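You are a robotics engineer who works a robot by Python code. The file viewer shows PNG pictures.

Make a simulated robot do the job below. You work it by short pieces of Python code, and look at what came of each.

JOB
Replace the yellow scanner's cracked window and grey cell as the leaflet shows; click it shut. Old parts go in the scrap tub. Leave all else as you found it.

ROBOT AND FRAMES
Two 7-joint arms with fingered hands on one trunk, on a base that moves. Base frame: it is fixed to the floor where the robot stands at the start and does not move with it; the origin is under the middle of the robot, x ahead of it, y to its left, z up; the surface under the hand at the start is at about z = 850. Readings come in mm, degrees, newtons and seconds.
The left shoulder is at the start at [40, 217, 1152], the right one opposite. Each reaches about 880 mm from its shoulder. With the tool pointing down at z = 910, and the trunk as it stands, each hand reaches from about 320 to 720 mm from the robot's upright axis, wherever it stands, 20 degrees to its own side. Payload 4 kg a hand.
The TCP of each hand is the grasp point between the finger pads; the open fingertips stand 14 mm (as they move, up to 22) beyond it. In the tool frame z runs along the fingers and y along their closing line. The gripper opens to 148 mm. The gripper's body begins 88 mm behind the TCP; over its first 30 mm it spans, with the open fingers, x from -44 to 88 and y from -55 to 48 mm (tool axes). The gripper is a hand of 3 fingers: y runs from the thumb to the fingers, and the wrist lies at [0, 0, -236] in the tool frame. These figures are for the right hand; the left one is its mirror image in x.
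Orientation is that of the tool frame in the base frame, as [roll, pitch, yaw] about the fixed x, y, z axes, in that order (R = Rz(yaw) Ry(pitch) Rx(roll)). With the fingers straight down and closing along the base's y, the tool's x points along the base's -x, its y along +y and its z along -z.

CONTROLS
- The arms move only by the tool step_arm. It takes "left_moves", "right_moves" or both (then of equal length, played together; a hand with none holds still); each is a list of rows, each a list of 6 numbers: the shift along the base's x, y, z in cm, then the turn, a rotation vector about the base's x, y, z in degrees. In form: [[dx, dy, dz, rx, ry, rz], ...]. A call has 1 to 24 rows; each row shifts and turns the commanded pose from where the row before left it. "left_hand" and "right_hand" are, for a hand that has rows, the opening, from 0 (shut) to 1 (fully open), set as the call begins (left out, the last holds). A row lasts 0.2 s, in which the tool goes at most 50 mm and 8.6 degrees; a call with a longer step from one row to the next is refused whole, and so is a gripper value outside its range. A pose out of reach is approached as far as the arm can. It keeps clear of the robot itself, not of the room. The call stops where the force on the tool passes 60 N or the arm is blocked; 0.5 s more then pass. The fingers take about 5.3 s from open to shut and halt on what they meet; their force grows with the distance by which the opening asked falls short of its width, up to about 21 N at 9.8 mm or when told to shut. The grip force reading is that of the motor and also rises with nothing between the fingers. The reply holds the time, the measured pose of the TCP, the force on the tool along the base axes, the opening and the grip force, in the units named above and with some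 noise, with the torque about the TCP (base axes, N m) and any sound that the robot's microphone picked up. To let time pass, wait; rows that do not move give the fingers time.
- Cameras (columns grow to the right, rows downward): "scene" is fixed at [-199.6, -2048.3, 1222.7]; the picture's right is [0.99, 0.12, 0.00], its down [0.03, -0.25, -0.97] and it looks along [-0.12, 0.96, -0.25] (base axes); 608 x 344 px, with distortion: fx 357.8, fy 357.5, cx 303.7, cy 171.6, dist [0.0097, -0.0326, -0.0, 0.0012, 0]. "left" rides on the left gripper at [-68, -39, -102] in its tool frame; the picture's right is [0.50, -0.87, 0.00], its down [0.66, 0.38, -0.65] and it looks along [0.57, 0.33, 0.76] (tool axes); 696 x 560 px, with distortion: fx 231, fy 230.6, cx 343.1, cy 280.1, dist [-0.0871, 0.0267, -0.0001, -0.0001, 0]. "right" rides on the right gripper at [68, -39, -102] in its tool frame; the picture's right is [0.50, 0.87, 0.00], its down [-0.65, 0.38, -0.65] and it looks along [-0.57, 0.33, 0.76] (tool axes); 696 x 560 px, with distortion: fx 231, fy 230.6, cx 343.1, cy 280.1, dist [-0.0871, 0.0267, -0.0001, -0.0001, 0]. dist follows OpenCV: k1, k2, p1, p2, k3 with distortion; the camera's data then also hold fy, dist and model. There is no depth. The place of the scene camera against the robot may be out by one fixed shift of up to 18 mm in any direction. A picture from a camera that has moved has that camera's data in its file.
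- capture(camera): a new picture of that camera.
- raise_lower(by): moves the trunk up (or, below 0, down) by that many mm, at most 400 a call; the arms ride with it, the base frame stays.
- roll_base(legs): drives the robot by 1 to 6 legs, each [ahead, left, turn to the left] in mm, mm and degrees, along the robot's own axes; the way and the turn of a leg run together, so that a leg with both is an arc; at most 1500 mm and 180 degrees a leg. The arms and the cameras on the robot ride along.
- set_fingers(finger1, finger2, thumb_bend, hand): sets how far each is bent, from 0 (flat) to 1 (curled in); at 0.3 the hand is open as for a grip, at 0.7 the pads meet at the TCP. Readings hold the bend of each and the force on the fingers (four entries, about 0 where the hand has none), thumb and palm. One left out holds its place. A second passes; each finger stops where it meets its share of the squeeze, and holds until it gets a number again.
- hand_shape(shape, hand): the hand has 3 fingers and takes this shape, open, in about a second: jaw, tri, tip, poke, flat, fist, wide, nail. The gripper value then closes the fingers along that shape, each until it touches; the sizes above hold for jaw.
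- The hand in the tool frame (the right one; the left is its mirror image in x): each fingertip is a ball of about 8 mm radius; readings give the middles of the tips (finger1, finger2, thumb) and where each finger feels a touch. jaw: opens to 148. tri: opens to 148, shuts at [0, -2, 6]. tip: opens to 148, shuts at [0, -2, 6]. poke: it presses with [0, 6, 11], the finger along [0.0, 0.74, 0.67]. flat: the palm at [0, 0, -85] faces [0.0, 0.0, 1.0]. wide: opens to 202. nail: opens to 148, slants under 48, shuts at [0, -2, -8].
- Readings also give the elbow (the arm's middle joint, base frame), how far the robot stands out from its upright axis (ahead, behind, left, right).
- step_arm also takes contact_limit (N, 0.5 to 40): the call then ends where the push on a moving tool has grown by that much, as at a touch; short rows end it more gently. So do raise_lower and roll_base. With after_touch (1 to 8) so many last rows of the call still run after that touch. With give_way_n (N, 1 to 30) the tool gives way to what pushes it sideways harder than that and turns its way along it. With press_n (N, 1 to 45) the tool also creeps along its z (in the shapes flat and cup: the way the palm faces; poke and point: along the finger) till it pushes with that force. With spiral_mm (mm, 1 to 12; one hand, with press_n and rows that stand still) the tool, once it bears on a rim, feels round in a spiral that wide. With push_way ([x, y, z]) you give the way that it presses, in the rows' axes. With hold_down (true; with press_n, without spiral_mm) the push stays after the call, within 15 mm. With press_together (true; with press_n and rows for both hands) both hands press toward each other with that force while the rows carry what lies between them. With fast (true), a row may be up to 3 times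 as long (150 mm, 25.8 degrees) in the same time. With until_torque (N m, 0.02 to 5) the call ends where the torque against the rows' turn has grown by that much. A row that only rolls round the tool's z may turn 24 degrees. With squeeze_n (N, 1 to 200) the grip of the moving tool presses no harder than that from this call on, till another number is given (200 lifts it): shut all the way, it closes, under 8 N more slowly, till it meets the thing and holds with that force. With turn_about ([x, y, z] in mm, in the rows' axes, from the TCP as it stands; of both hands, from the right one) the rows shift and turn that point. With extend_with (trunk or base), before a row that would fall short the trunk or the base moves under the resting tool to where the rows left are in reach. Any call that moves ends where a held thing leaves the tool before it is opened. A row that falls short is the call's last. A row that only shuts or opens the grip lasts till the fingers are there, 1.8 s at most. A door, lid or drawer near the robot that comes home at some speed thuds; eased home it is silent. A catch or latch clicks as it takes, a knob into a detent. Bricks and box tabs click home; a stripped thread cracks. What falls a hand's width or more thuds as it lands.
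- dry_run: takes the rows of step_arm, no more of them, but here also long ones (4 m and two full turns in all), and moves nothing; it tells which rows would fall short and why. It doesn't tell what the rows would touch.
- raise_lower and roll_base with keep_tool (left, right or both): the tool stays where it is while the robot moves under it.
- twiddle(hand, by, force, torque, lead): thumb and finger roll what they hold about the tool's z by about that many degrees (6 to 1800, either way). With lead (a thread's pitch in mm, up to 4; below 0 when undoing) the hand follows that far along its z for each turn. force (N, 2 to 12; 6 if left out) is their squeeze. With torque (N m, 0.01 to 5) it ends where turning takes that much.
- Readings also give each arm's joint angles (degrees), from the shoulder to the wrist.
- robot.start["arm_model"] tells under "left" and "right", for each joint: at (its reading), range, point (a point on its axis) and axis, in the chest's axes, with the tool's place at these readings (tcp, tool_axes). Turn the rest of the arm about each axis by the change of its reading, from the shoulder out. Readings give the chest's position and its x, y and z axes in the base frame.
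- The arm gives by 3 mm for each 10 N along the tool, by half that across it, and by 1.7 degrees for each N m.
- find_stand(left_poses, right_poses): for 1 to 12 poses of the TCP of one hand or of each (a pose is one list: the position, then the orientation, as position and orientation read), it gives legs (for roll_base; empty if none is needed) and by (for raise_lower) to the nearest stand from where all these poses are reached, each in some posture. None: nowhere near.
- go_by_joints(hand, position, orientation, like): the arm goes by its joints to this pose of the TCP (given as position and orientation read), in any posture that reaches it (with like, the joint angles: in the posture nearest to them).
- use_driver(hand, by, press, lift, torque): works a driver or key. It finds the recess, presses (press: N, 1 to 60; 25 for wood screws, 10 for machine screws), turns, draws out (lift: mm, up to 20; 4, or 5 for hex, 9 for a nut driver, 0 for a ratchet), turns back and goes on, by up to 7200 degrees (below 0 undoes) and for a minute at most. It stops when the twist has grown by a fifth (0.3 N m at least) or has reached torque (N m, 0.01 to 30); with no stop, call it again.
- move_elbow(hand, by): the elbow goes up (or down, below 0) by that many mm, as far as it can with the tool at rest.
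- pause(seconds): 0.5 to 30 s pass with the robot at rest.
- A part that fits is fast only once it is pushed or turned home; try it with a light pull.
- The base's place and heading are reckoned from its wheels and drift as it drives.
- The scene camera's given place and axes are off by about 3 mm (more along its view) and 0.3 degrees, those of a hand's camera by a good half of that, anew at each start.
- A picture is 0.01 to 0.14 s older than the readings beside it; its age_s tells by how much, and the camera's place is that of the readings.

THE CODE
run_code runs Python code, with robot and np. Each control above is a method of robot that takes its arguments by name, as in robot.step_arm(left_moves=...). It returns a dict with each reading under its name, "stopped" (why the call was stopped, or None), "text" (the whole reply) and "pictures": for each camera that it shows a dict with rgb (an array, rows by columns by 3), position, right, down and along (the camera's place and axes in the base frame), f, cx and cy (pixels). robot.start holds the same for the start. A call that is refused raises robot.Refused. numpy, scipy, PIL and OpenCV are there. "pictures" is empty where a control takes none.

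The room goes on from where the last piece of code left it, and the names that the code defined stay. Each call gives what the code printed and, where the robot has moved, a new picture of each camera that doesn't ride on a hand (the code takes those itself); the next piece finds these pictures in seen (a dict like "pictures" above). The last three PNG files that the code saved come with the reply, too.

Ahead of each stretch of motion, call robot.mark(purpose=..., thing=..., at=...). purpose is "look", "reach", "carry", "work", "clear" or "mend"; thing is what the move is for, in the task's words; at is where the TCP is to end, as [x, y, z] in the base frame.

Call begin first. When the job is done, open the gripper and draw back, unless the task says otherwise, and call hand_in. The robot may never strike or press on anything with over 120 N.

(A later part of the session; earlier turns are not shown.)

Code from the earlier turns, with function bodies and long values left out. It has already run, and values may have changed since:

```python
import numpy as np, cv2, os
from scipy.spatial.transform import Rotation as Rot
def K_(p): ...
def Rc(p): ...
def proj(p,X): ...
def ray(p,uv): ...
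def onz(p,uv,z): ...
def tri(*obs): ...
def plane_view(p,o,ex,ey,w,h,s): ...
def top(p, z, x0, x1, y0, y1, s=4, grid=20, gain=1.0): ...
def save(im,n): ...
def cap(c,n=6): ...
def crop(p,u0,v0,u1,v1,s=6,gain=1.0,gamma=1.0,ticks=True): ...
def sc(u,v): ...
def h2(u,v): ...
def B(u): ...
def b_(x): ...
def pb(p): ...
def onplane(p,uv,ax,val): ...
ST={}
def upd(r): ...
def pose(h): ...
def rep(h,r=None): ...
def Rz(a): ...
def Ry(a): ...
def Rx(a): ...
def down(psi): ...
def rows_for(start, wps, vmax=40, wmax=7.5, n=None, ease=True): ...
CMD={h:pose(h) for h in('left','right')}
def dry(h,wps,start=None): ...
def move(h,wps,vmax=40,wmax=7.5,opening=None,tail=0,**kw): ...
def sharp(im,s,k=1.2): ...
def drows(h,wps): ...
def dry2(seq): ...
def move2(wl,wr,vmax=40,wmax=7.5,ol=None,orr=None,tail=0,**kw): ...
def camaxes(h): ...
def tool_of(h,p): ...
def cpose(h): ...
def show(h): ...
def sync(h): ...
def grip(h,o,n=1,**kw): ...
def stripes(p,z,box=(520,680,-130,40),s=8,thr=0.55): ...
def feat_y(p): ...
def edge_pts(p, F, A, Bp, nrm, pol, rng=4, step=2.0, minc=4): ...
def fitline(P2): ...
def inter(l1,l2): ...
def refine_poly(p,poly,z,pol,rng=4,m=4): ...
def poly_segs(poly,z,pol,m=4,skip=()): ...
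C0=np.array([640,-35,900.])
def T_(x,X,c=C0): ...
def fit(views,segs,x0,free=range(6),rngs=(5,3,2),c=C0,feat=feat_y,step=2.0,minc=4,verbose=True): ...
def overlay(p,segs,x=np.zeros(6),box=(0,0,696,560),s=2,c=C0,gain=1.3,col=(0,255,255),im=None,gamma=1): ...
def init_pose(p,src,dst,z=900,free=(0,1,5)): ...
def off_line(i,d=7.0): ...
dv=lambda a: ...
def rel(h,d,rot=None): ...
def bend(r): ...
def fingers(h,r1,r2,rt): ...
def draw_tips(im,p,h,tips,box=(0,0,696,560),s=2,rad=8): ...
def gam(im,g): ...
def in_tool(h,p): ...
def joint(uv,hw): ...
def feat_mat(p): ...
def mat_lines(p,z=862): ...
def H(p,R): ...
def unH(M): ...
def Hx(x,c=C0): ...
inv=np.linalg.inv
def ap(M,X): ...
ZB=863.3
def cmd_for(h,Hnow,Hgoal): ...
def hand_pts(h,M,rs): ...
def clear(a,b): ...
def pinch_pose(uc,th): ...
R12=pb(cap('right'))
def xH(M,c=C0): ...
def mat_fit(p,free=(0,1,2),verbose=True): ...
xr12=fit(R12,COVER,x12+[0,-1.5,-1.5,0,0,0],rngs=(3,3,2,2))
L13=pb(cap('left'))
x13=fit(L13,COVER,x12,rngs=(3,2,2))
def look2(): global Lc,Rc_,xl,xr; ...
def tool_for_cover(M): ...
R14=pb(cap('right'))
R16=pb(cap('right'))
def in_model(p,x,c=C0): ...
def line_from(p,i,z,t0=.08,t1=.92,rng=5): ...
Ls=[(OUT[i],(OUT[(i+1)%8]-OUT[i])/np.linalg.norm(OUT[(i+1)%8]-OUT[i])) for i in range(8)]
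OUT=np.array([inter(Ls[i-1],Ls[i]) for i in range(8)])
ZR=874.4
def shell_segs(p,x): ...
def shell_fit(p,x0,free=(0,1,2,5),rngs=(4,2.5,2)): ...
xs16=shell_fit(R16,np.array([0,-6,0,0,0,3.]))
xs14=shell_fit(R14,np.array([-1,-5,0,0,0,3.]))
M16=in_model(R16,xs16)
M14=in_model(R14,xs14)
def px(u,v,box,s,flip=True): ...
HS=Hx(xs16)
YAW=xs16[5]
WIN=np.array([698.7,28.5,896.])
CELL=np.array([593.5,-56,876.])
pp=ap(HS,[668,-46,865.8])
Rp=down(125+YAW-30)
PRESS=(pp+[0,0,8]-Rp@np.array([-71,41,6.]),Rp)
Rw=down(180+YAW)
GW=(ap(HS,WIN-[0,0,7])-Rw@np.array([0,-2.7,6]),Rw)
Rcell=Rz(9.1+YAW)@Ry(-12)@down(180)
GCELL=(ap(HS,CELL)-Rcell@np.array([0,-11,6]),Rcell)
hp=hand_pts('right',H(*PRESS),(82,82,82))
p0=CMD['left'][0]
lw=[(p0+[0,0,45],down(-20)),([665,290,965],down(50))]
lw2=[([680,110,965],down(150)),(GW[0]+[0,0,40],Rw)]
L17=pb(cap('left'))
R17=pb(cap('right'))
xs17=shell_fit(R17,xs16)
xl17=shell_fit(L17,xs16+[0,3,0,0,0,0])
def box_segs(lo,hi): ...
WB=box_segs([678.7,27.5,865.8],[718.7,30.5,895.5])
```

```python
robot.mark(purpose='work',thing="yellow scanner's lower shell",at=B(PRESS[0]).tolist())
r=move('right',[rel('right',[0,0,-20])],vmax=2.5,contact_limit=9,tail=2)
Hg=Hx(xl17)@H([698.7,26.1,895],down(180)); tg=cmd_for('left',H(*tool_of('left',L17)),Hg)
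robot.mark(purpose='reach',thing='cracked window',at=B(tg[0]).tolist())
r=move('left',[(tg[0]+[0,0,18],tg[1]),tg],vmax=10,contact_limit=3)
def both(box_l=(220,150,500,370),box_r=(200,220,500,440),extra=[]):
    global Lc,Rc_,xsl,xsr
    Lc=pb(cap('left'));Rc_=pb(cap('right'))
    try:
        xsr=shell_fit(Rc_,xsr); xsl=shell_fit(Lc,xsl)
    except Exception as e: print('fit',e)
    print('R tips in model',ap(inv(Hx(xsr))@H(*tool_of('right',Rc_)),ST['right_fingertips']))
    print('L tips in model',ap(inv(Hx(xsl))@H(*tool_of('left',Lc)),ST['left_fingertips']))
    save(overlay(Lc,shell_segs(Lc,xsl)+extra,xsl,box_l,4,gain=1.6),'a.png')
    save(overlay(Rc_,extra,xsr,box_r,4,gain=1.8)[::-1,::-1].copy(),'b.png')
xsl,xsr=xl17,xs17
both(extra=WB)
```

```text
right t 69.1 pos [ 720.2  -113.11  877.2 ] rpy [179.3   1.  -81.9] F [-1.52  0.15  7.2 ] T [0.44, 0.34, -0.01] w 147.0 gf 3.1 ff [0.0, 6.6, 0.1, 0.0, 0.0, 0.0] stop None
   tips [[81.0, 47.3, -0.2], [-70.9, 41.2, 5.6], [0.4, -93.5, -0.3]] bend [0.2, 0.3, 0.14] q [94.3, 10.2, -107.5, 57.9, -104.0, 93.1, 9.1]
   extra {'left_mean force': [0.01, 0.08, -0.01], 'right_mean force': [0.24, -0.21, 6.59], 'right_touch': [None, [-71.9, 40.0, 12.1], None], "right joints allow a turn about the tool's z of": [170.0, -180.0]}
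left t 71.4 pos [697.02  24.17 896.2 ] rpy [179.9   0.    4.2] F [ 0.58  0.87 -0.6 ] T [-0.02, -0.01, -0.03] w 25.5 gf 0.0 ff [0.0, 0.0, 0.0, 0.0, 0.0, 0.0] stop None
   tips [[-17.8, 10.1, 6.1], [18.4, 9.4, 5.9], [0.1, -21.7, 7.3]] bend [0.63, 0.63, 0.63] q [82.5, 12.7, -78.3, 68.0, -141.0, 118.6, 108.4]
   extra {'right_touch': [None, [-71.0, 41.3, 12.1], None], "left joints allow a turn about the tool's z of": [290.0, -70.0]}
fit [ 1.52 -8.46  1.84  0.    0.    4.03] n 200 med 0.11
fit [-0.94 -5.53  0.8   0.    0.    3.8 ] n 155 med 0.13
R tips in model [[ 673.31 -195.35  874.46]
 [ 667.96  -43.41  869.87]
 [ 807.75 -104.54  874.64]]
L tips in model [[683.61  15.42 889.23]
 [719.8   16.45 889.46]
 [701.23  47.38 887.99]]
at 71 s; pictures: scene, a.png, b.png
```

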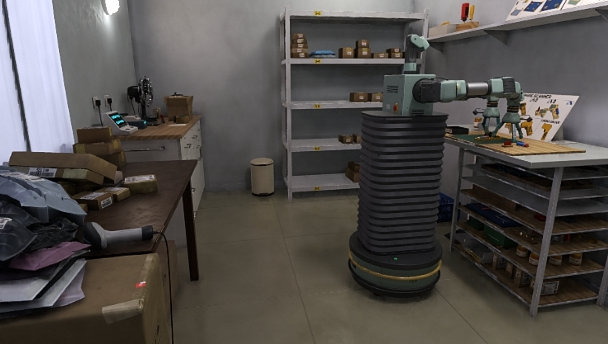

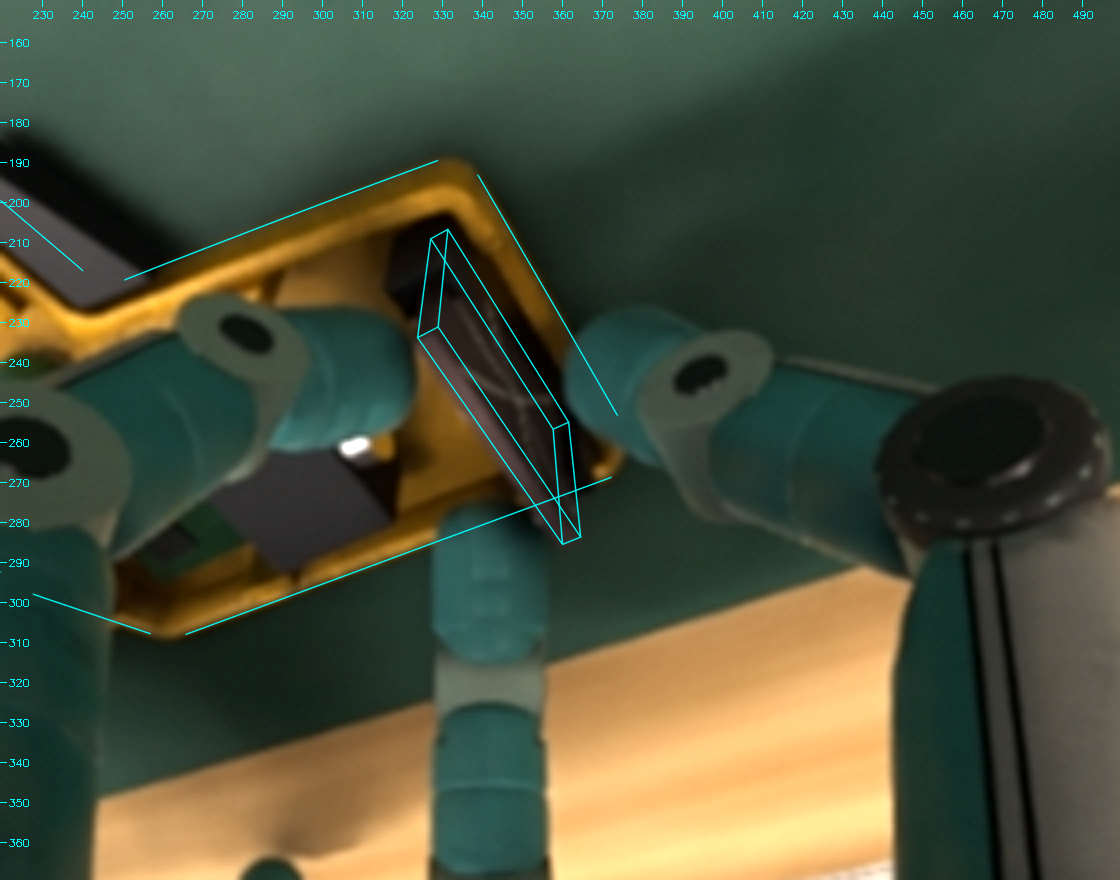

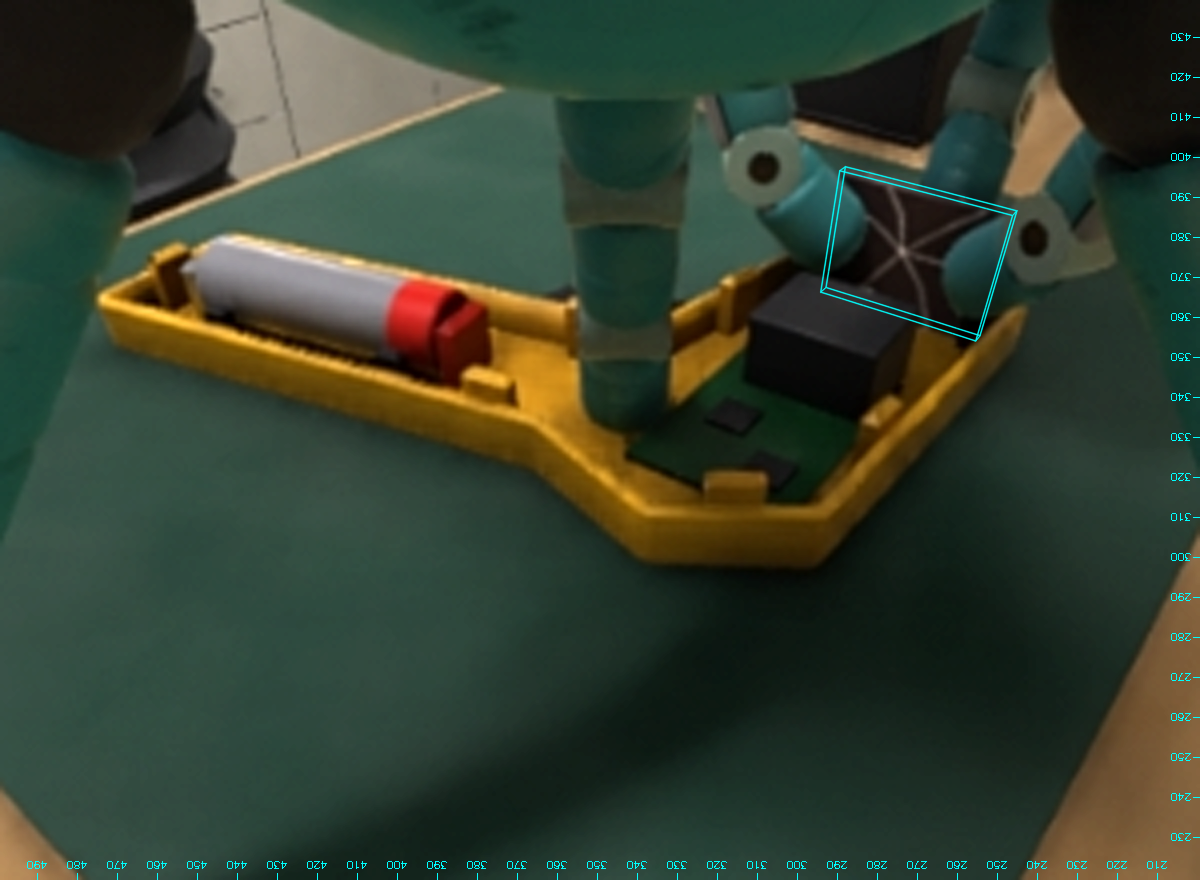

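```python
r=grip('left',0.0,2,squeeze_n=14)
both(extra=WB); os.rename('a.png','c.png')
robot.mark(purpose='work',thing='cracked window',at=B(CMD['left'][0]+[0,0,8]).tolist())
tilt=Rot.from_rotvec(np.array([-.777,-.629,0])*1.5,degrees=True).as_matrix()
r=move2([rel('left',[0,0,6])],[rel('right',[0,0,-2.5],tilt)],vmax=2,tail=2)
both(extra=WB)
```

```text
left t 73.1 pos [697.05  24.26 896.2 ] rpy [179.9   0.    4.2] F [-0.79 -0.18  0.9 ] T [0.0, 0.0, -0.04] w 3.6 gf 13.8 ff [0.1, 0.0, 0.0, 0.0, 12.6, 0.1] stop None
   tips [[-5.1, 3.3, 6.4], [5.3, 2.7, 5.4], [0.4, -10.6, 5.0]] bend [0.71, 0.71, 0.67] q [82.5, 12.7, -78.3, 68.0, -141.0, 118.6, 108.4]
   extra {'left_mean force': [-0.06, 0.15, 0.13], 'left_touch': [None, None, [-0.1, -6.5, 4.1]], 'right_mean force': [-0.02, 0.01, 4.09], 'right_touch': [None, [-73.3, 42.0, 10.0], None], "left joints allow a turn about the tool's z of": [290.0, -70.0]}
fit [-0.57 -5.12  1.95  0.    0.    4.21] n 205 med 0.09
fit [ 0.37 -2.96  0.74  0.    0.    3.97] n 122 med 0.2
R tips in model [[ 674.44 -197.57  873.08]
 [ 667.56  -42.63  870.48]
 [ 809.15 -107.15  872.75]]
L tips in model [[695.06  19.83 888.97]
 [705.45  20.5  889.97]
 [700.48  33.77 890.35]]
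left t 74.6 pos [695.52  22.33 902.2 ] rpy [180.    0.    4.2] F [ 0.15  1.52 -0.3 ] T [0.06, 0.01, 0.02] w 3.6 gf 14.0 ff [0.0, 0.0, 0.0, 0.0, 13.5, 0.1] stop None
   tips [[-5.1, 3.3, 6.4], [5.3, 2.7, 5.4], [0.4, -10.6, 5.0]] bend [0.71, 0.71, 0.67] q [83.1, 12.7, -78.4, 68.1, -140.8, 119.1, 108.3]
   extra {'left_mean force': [-0.83, 1.37, -0.02], 'left_touch': [None, None, [-0.4, -5.3, 5.8]], 'right_mean force': [1.62, -1.55, 10.71], 'right_touch': [None, [-76.3, 45.5, 9.6], None], "left joints allow a turn about the tool's z of": [290.0, -70.0], "right joints allow a turn about the tool's z of": [180.0, -180.0]}
right t 74.6 pos [ 720.48 -112.88  877.4 ] rpy [180.    0.1 -81.8] F [ 0.87 -0.58 10.3 ] T [0.73, 0.55, 0.0] w 147.0 gf 5.6 ff [0.0, 10.6, 0.1, 0.0, 0.0, 0.0] stop None
   tips [[81.0, 47.3, -0.2], [-74.0, 43.1, 4.3], [0.4, -93.5, -0.3]] bend [0.2, 0.27, 0.12] q [94.3, 10.1, -107.9, 59.0, -105.0, 92.4, 10.7]
   extra {'left_mean force': [-0.83, 1.37, -0.02], 'left_touch': [None, None, [-0.4, -5.3, 5.8]], 'right_mean force': [1.62, -1.55, 10.71], 'right_touch': [None, [-76.3, 45.5, 9.6], None], "left joints allow a turn about the tool's z of": [290.0, -70.0], "right joints allow a turn about the tool's z of": [180.0, -180.0]}
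fit [-1.65 -4.99  1.93  0.    0.    4.21] n 208 med 0.1
fit [ 0.82 -3.19  0.8   0.    0.    3.97] n 128 med 0.15
R tips in model [[ 674.3  -197.39  874.6 ]
 [ 667.6   -42.47  870.33]
 [ 809.09 -107.1   874.91]]
L tips in model [[694.33  19.02 894.86]
 [704.73  19.69 895.88]
 [699.74  32.96 896.25]]
at 75 s; pictures: scene, c.png, a.png, b.png
```

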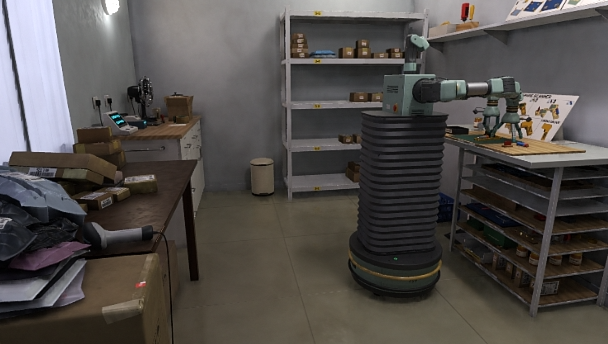

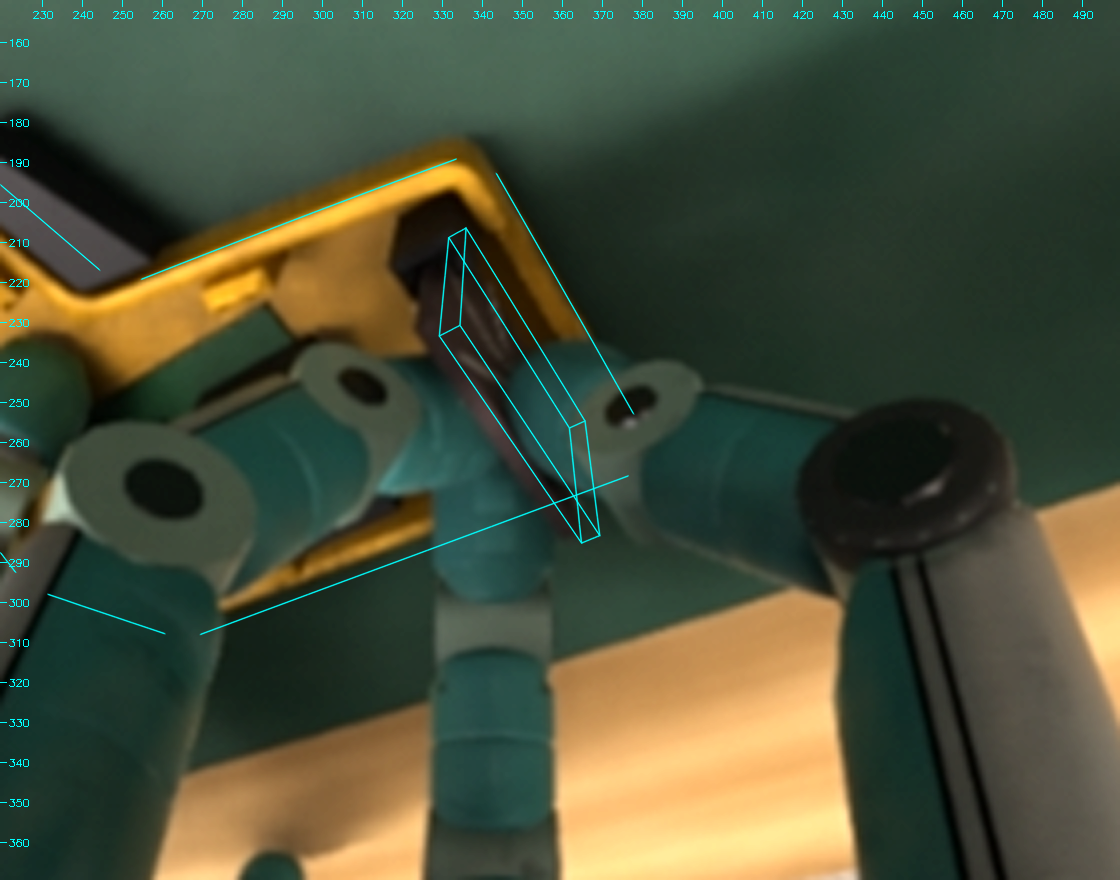

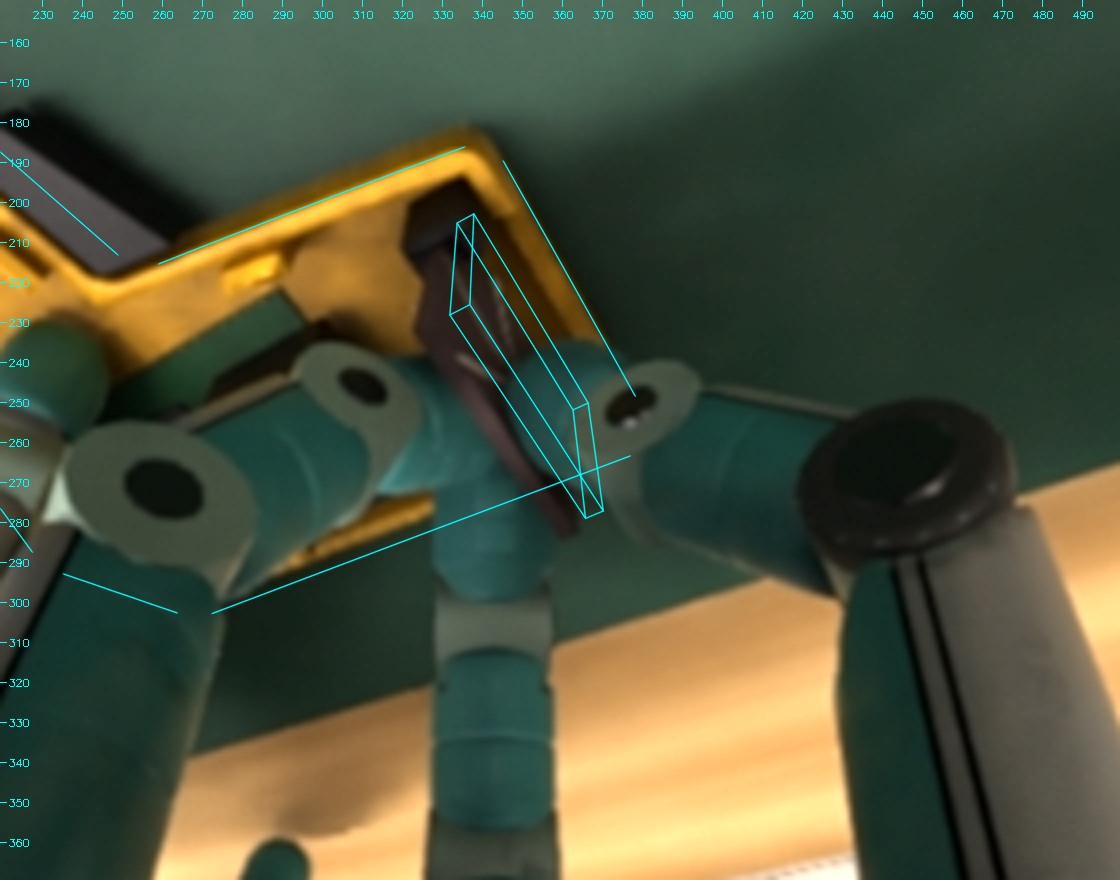

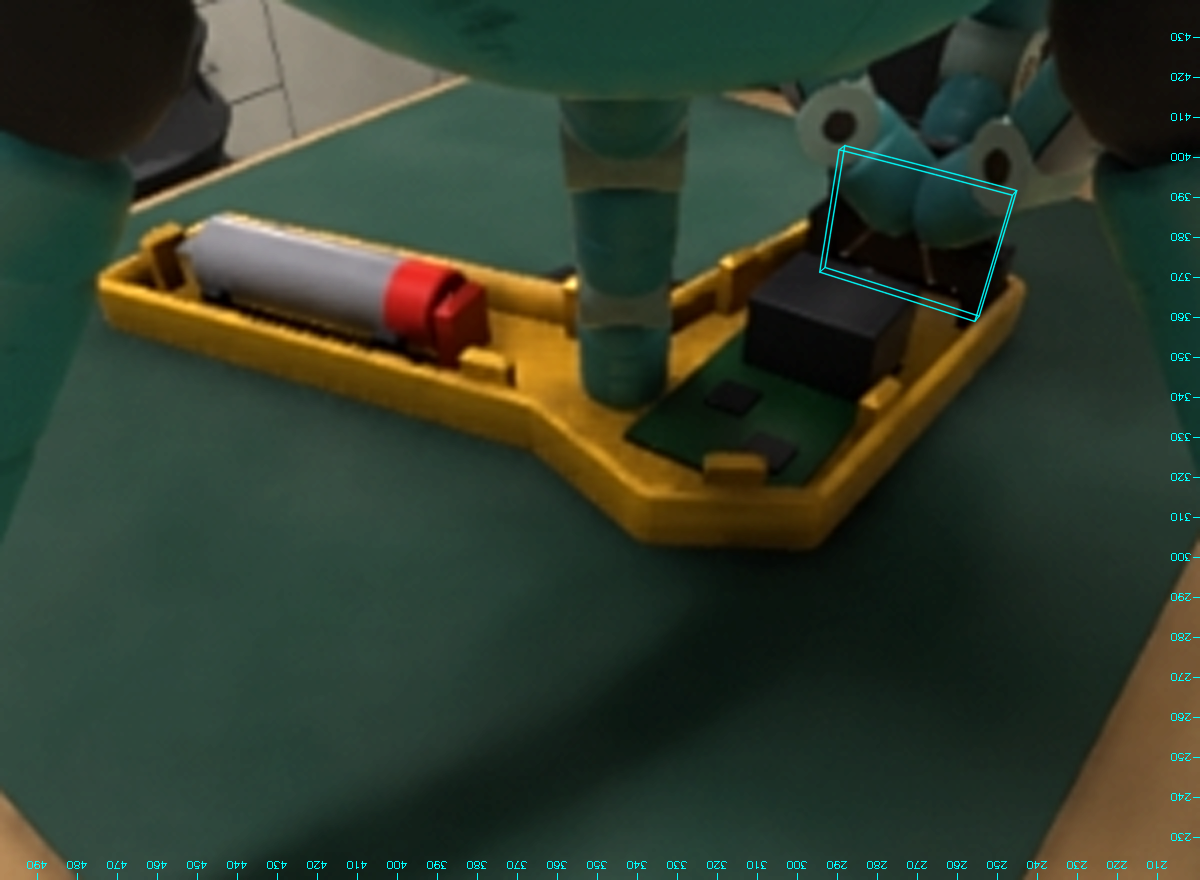

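```python
robot.mark(purpose='carry',thing='cracked window',at=B([596,228,897]).tolist())
r=move('left',[rel('left',[-1.5,2.5,8]),rel('left',[-1.5,2.5,22])],vmax=7)
Lc=pb(cap('left',3)); save(crop(Lc,220,150,500,370,3,1.6),'c.png')
if ST['left_finger_force']>8 and ST['left_grip_width']>1.5:
    r=move('left',[rel('left',[-5,12,22]),([610,200,955],down(186)),([596,228,935],down(186)),([596,228,903],down(186))],vmax=28)
    r=move('left',[rel('left',[0,0,-7])],vmax=4,contact_limit=2)
Lc=pb(cap('left',3)); save(crop(Lc,0,0,696,560,1.5,2,.8),'a.png')
Rc_=pb(cap('right',8)); xsr=shell_fit(Rc_,xsr); R18=Rc_; xs18=xsr.copy()
save(crop(Rc_,230,330,320,410,12,2.5,.7)[::-1,::-1].copy(),'b.png')
```

```text
left t 75.8 pos [694.31  25.21 923.6 ] rpy [179.9   0.    4.2] F [-0.17  0.47 -0.3 ] T [-0.03, 0.02, -0.02] w 3.6 gf 14.0 ff [0.1, 0.1, 0.1, 0.0, 12.6, 0.0] stop None
   tips [[-5.1, 3.3, 6.4], [5.3, 2.7, 5.4], [0.4, -10.6, 5.0]] bend [0.71, 0.71, 0.67] q [85.4, 13.3, -78.5, 69.0, -139.7, 121.0, 107.7]
   extra {'left_touch': [None, None, [0.7, -5.3, 5.4]], 'right_touch': [None, [-76.4, 45.4, 10.1], None], "left joints allow a turn about the tool's z of": [290.0, -80.0]}
left t 79.4 pos [595.24 226.88 901.7 ] rpy [180.    0.4   5.9] F [-0.21  0.69  0.2 ] T [-0.0, -0.01, 0.03] w 3.6 gf 13.9 ff [0.1, 0.1, 0.0, 0.1, 12.5, 0.1] stop None
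   tips [[-5.1, 3.3, 6.4], [5.3, 2.7, 5.4], [0.4, -10.6, 5.0]] bend [0.71, 0.71, 0.67] q [79.3, 48.6, -76.4, 103.8, -136.3, 119.9, 109.4]
   extra {'left_touch': [None, None, [0.1, -6.2, 5.3]], 'right_touch': [None, [-77.9, 44.8, 9.7], None], "left joints allow a turn about the tool's z of": [290.0, -80.0]}
left t 80.4 pos [595.14 228.27 896.  ] rpy [180.    0.4   5.9] F [-0.28 -1.27 -0.3 ] T [0.01, -0.02, 0.0] w 3.6 gf 13.8 ff [0.1, 0.0, 0.1, 0.1, 12.5, 0.0] stop None
   tips [[-5.1, 3.3, 6.4], [5.3, 2.7, 5.4], [0.4, -10.6, 5.0]] bend [0.71, 0.71, 0.67] q [78.6, 48.6, -76.4, 103.6, -136.5, 119.2, 109.6]
   extra {'left_touch': [None, None, [0.3, -5.3, 5.2]], 'right_touch': [None, [-77.1, 44.2, 9.2], None], "left joints allow a turn about the tool's z of": [290.0, -80.0]}
fit [-0.89 -5.79  1.72  0.    0.    4.27] n 205 med 0.1
at 80 s; pictures: scene, c.png, a.png, b.png
```

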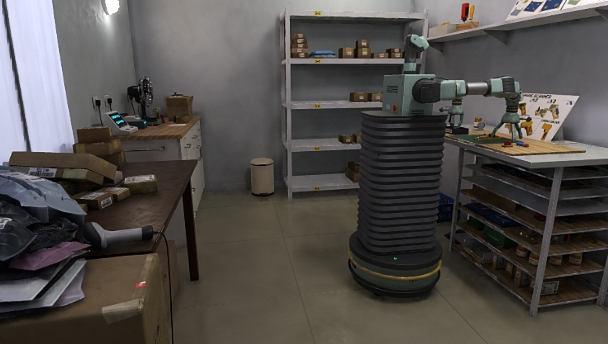

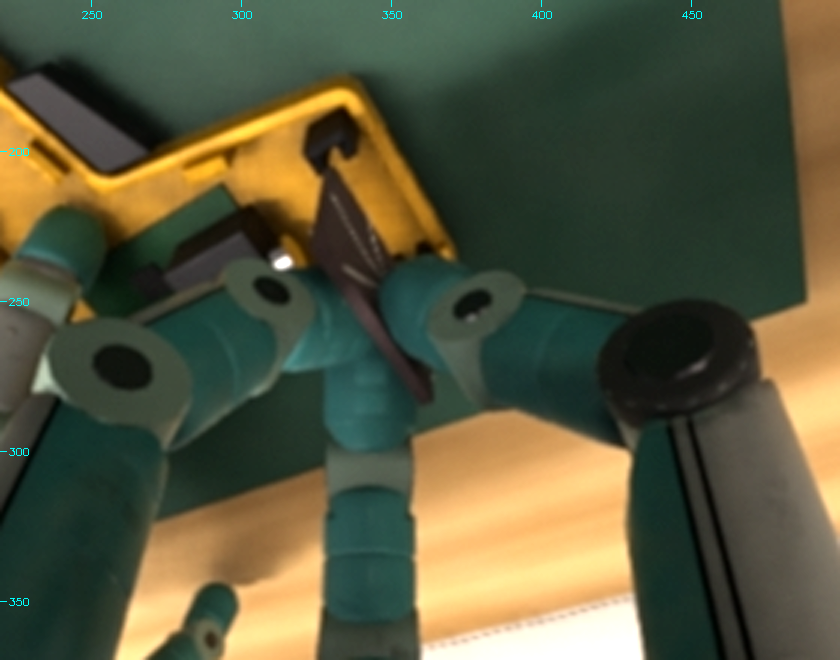

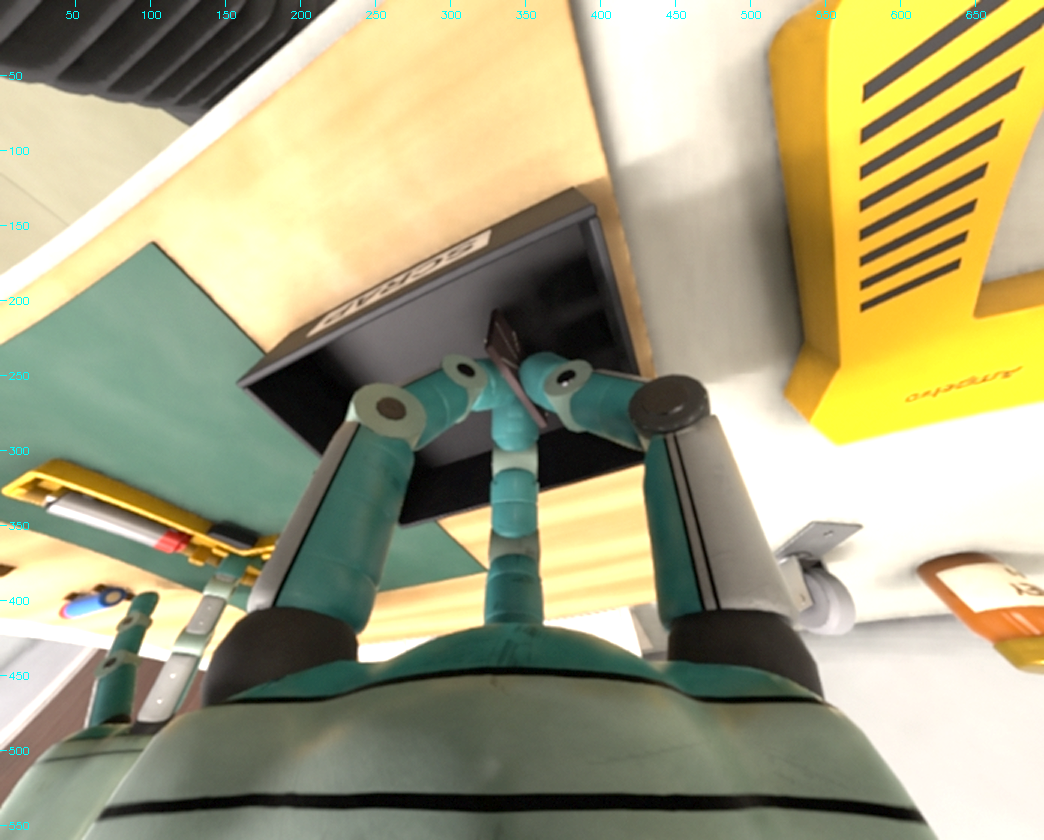

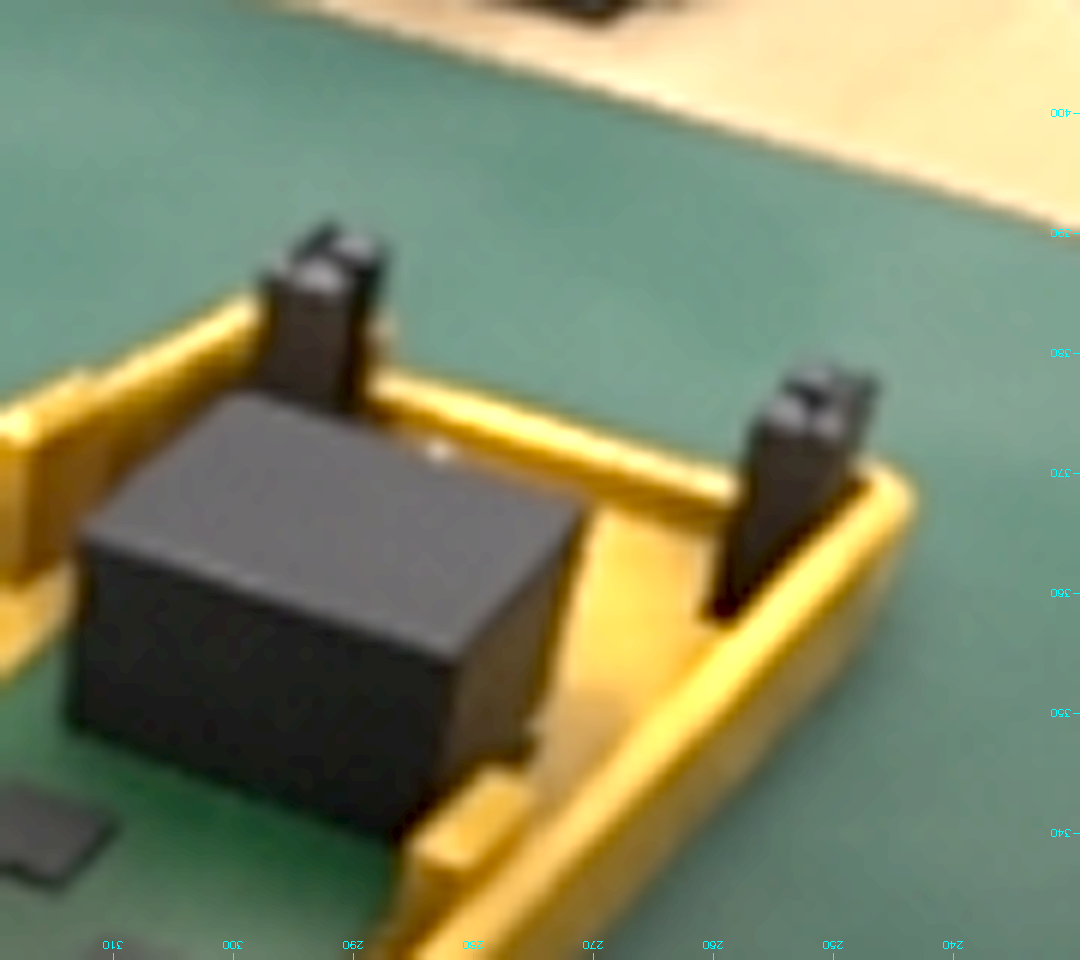

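```python
robot.mark(purpose='clear',thing='cracked window',at=B([596,218,896]).tolist())
r=move('left',[rel('left',[0,-9,0])],vmax=5,opening=0.11,tail=2)
HS=Hx(xsr+[0,2.5,-1.2,0,0,0]); YAW=xsr[5]
# cell axis from the right camera's pictures
M17=in_model(R17,xs17)
print('red top',tri((M16,px(712,379,(240,200,500,360),6)),(M17,px(535,424,(200,220,500,440),5))))
def cyl_segs(p,c0,c1,rad):
    c0=np.array(c0,float);c1=np.array(c1,float);a=(c1-c0)/np.linalg.norm(c1-c0); d=p['position']-c0; d-=a*(d@a); D=np.linalg.norm(d); d/=D; n=np.cross(a,d)
    S=[]
    for s in(1,-1):
        o=d*rad/D+s*n*np.sqrt(1-(rad/D)**2); S.append((c0+rad*o,c1+rad*o,o,0))
    t=np.linspace(0,2*np.pi,17)
    for cc in(c0,c1):
        P3=cc+rad*(np.cos(t)[:,None]*d+np.sin(t)[:,None]*n); S+=[(P3[i],P3[i+1],None,0) for i in range(16)]
    return S
CA=np.array([np.cos(np.radians(9.1)),np.sin(np.radians(9.1)),0]); CELL=np.array([593.3,-55.6,875.5])
ims=[overlay(p,cyl_segs(p,CELL-32.5*CA,CELL+31.5*CA,9),box=bx,s=6,gain=1.5) for p,bx in((M14,(250,150,340,250)),(M16,(360,240,450,340)),(M17,(365,300,455,400)))]
save(np.hstack(ims),'a.png')
Lc=pb(cap('left',3)); save(crop(Lc,150,100,500,400,3,2,.8),'b.png')
```

```text
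left t 81.6 pos [595.59 220.5  898.1 ] rpy [180.    0.4   5.9] F [0.12 0.07 0.3 ] T [-0.0, -0.01, 0.04] w 16.0 gf 0.1 ff [0.0, 0.0, 0.0, 0.1, 0.0, 0.1] stop None
   tips [[-13.1, 8.4, 5.8], [13.8, 7.1, 6.1], [0.1, -16.5, 6.0]] bend [0.66, 0.66, 0.65] q [78.8, 47.5, -76.4, 103.8, -136.7, 119.6, 110.5]
   extra {'left_mean force': [-0.22, -0.23, -0.02], 'right_mean force': [1.49, -1.33, 10.88], 'right_touch': [None, [-77.9, 43.7, 10.6], None], "left joints allow a turn about the tool's z of": [300.0, -80.0]}
red top (array([618.88, -49.05, 884.42]), [array([ 0.6, -0.7]), array([-0.8,  0.7])])
at 82 s; pictures: scene, a.png, b.png
```

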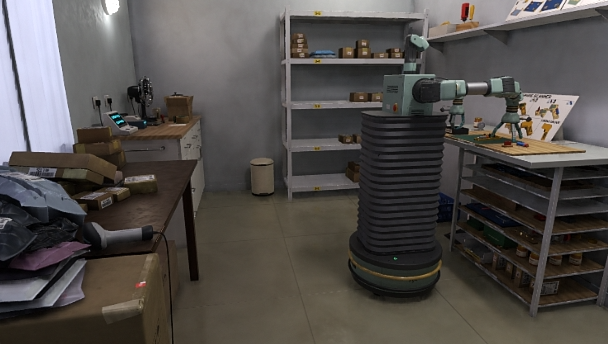

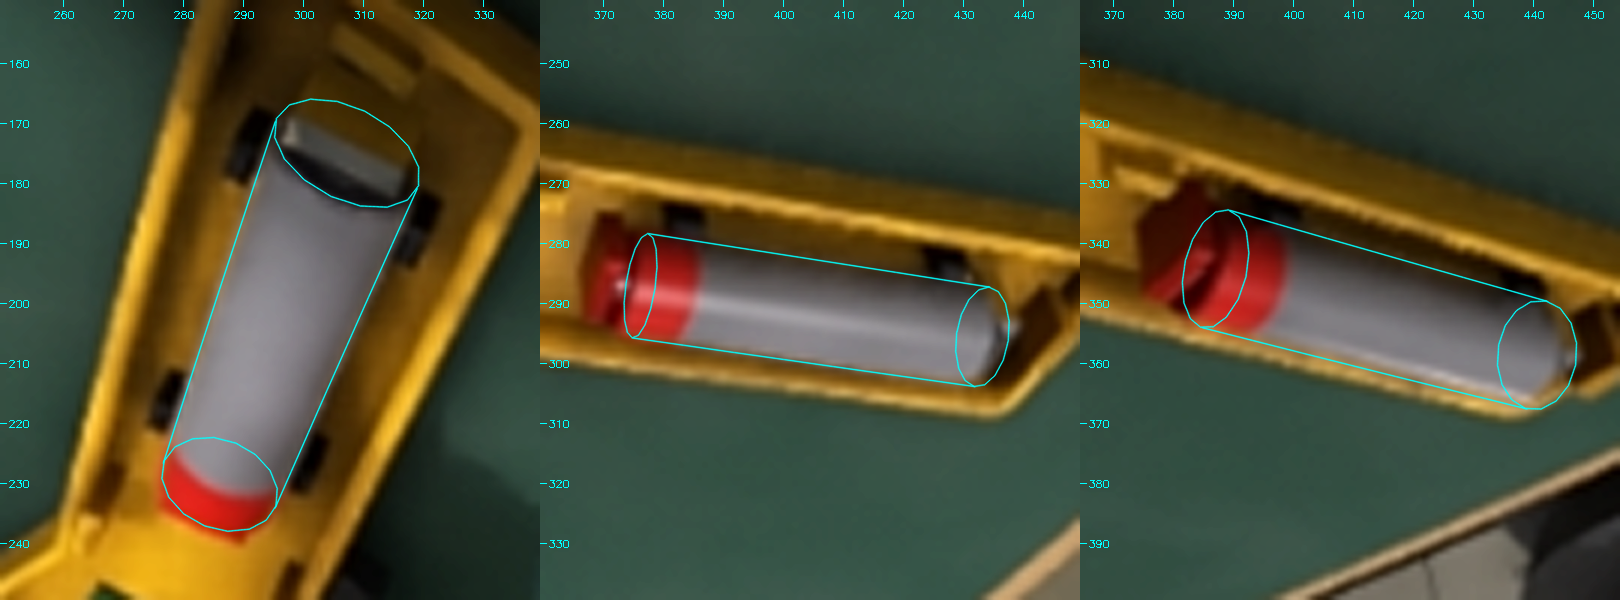

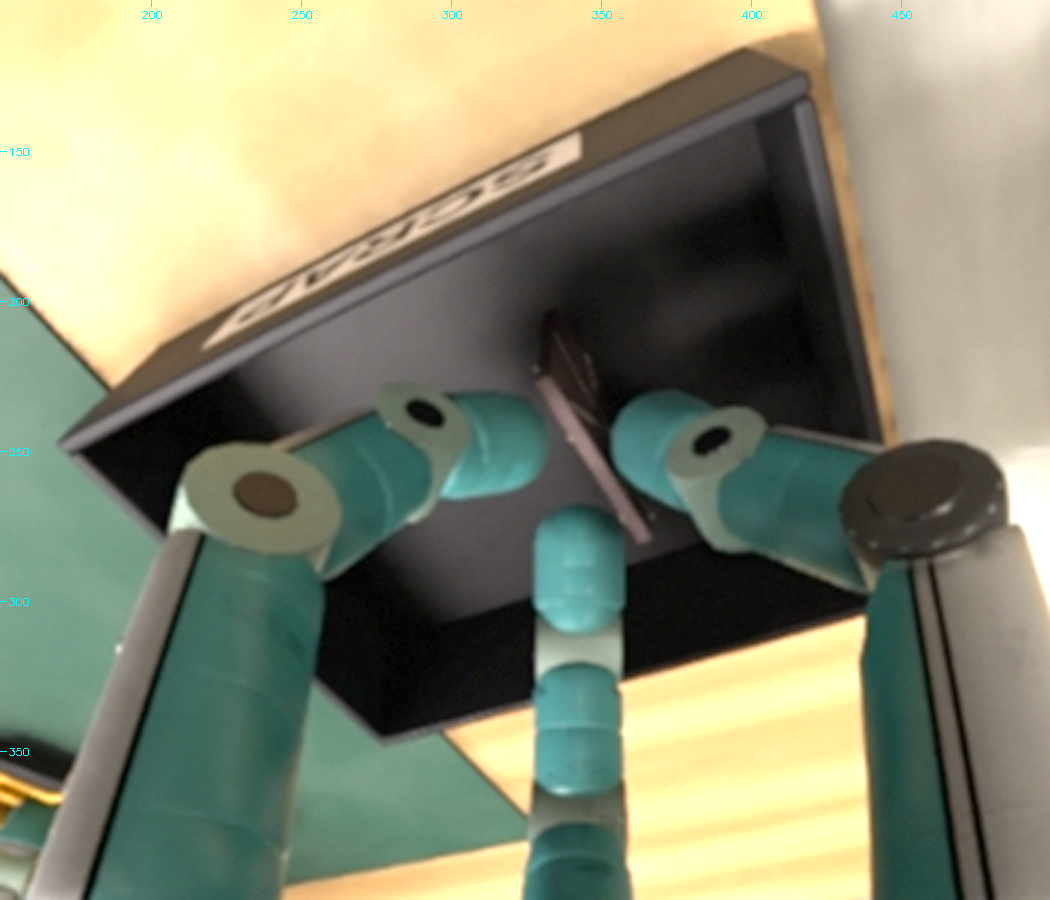

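```python
CELL=np.array([594.2,-55.4,875.0])
Rm=Rz(9.1)@Ry(-4)@down(180); GCm=H(CELL+[0,0,5.5]-Rm@np.array([0,-12,6]),Rm)
Hg=HS@GCm; print(clear(hand_pts('left',Hg,(8,8,32)),hand_pts('right',H(*cpose('right')),(93,86,93))))
robot.mark(purpose='reach',thing='grey cell',at=B(Hg[:3,3]).tolist())
r=move('left',[rel('left',[0,0,35]),([585,150,955],down(188)),(Hg[:3,3]+[-6,25,58],Hg[:3,:3]),(Hg[:3,3]+[-2,0,25],Hg[:3,:3])],vmax=30,opening=0.2)
r=fingers('left',8,8,33)
CB=lambda p,x: cyl_segs(in_model(p,x),CELL-32.2*CA,CELL+32.2*CA,9)
xsl=xsr+[0,2,-1.2,0,0,0]
both((200,110,520,400),(280,260,540,460))
save(overlay(Lc,shell_segs(Lc,xsl)+CB(Lc,xsl),xsl,(200,110,520,400),4,gain=1.6),'a.png')
print('want',ap(GCm,ST['left_fingertips']))
```

```text
[(20.6, 'wrist', 'wrist'), (23.9, 'f2', 'f2'), (41.0, 'f2', 'palm'), (42.7, 'palm', 'wrist')]
left t 85.6 pos [596.55 -72.9  910.5 ] rpy [179.9  -3.6  13.3] F [-0.23  0.28  0.3 ] T [0.0, 0.0, -0.01] w 30.6 gf 0.0 ff [0.0, 0.0, 0.0, 0.1, 0.1, 0.0] stop None
   tips [[-19.8, 11.2, 6.6], [21.1, 11.3, 6.5], [-0.1, -23.7, 5.9]] bend [0.62, 0.62, 0.61] q [82.1, 6.8, -79.2, 89.8, -145.4, 124.3, 141.3]
   extra {'right_touch': [None, [-77.1, 45.2, 9.2], None], "left joints allow a turn about the tool's z of": [330.0, -40.0]}
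left t 86.9 pos [596.57 -72.49 910.4 ] rpy [179.9  -3.6  13.3] F [0.15 0.16 0.5 ] T [-0.02, 0.01, 0.01] w 24.0 gf 0.0 ff [0.1, 0.0, 0.1, 0.1, 0.0, 0.1] stop None
   tips [[-8.2, 3.5, 5.5], [7.8, 4.6, 6.2], [-0.1, -33.3, 6.0]] bend [0.69, 0.7, 0.56] q [82.1, 6.8, -79.2, 89.9, -145.4, 124.3, 141.3]
   extra {'left_mean force': [-0.06, 0.15, -0.06], 'right_mean force': [1.63, -1.23, 10.09], 'right_touch': [None, [-77.6, 44.5, 9.4], None]}
fit [-1.18 -5.77  0.99  0.    0.    4.37] n 163 med 0.08
fit [ 1.77 -3.98  0.4   0.    0.    4.16] n 124 med 0.17
R tips in model [[ 674.19 -198.14  874.98]
 [ 667.93  -43.21  870.44]
 [ 809.23 -108.23  875.11]]
L tips in model [[584.56 -69.81 905.68]
 [600.54 -68.33 905.99]
 [586.66 -32.19 905.59]]
want [[588.54 -72.   880.43]
 [604.52 -70.56 880.84]
 [590.73 -34.38 880.49]]
at 87 s; pictures: scene, b.png, a.png
```

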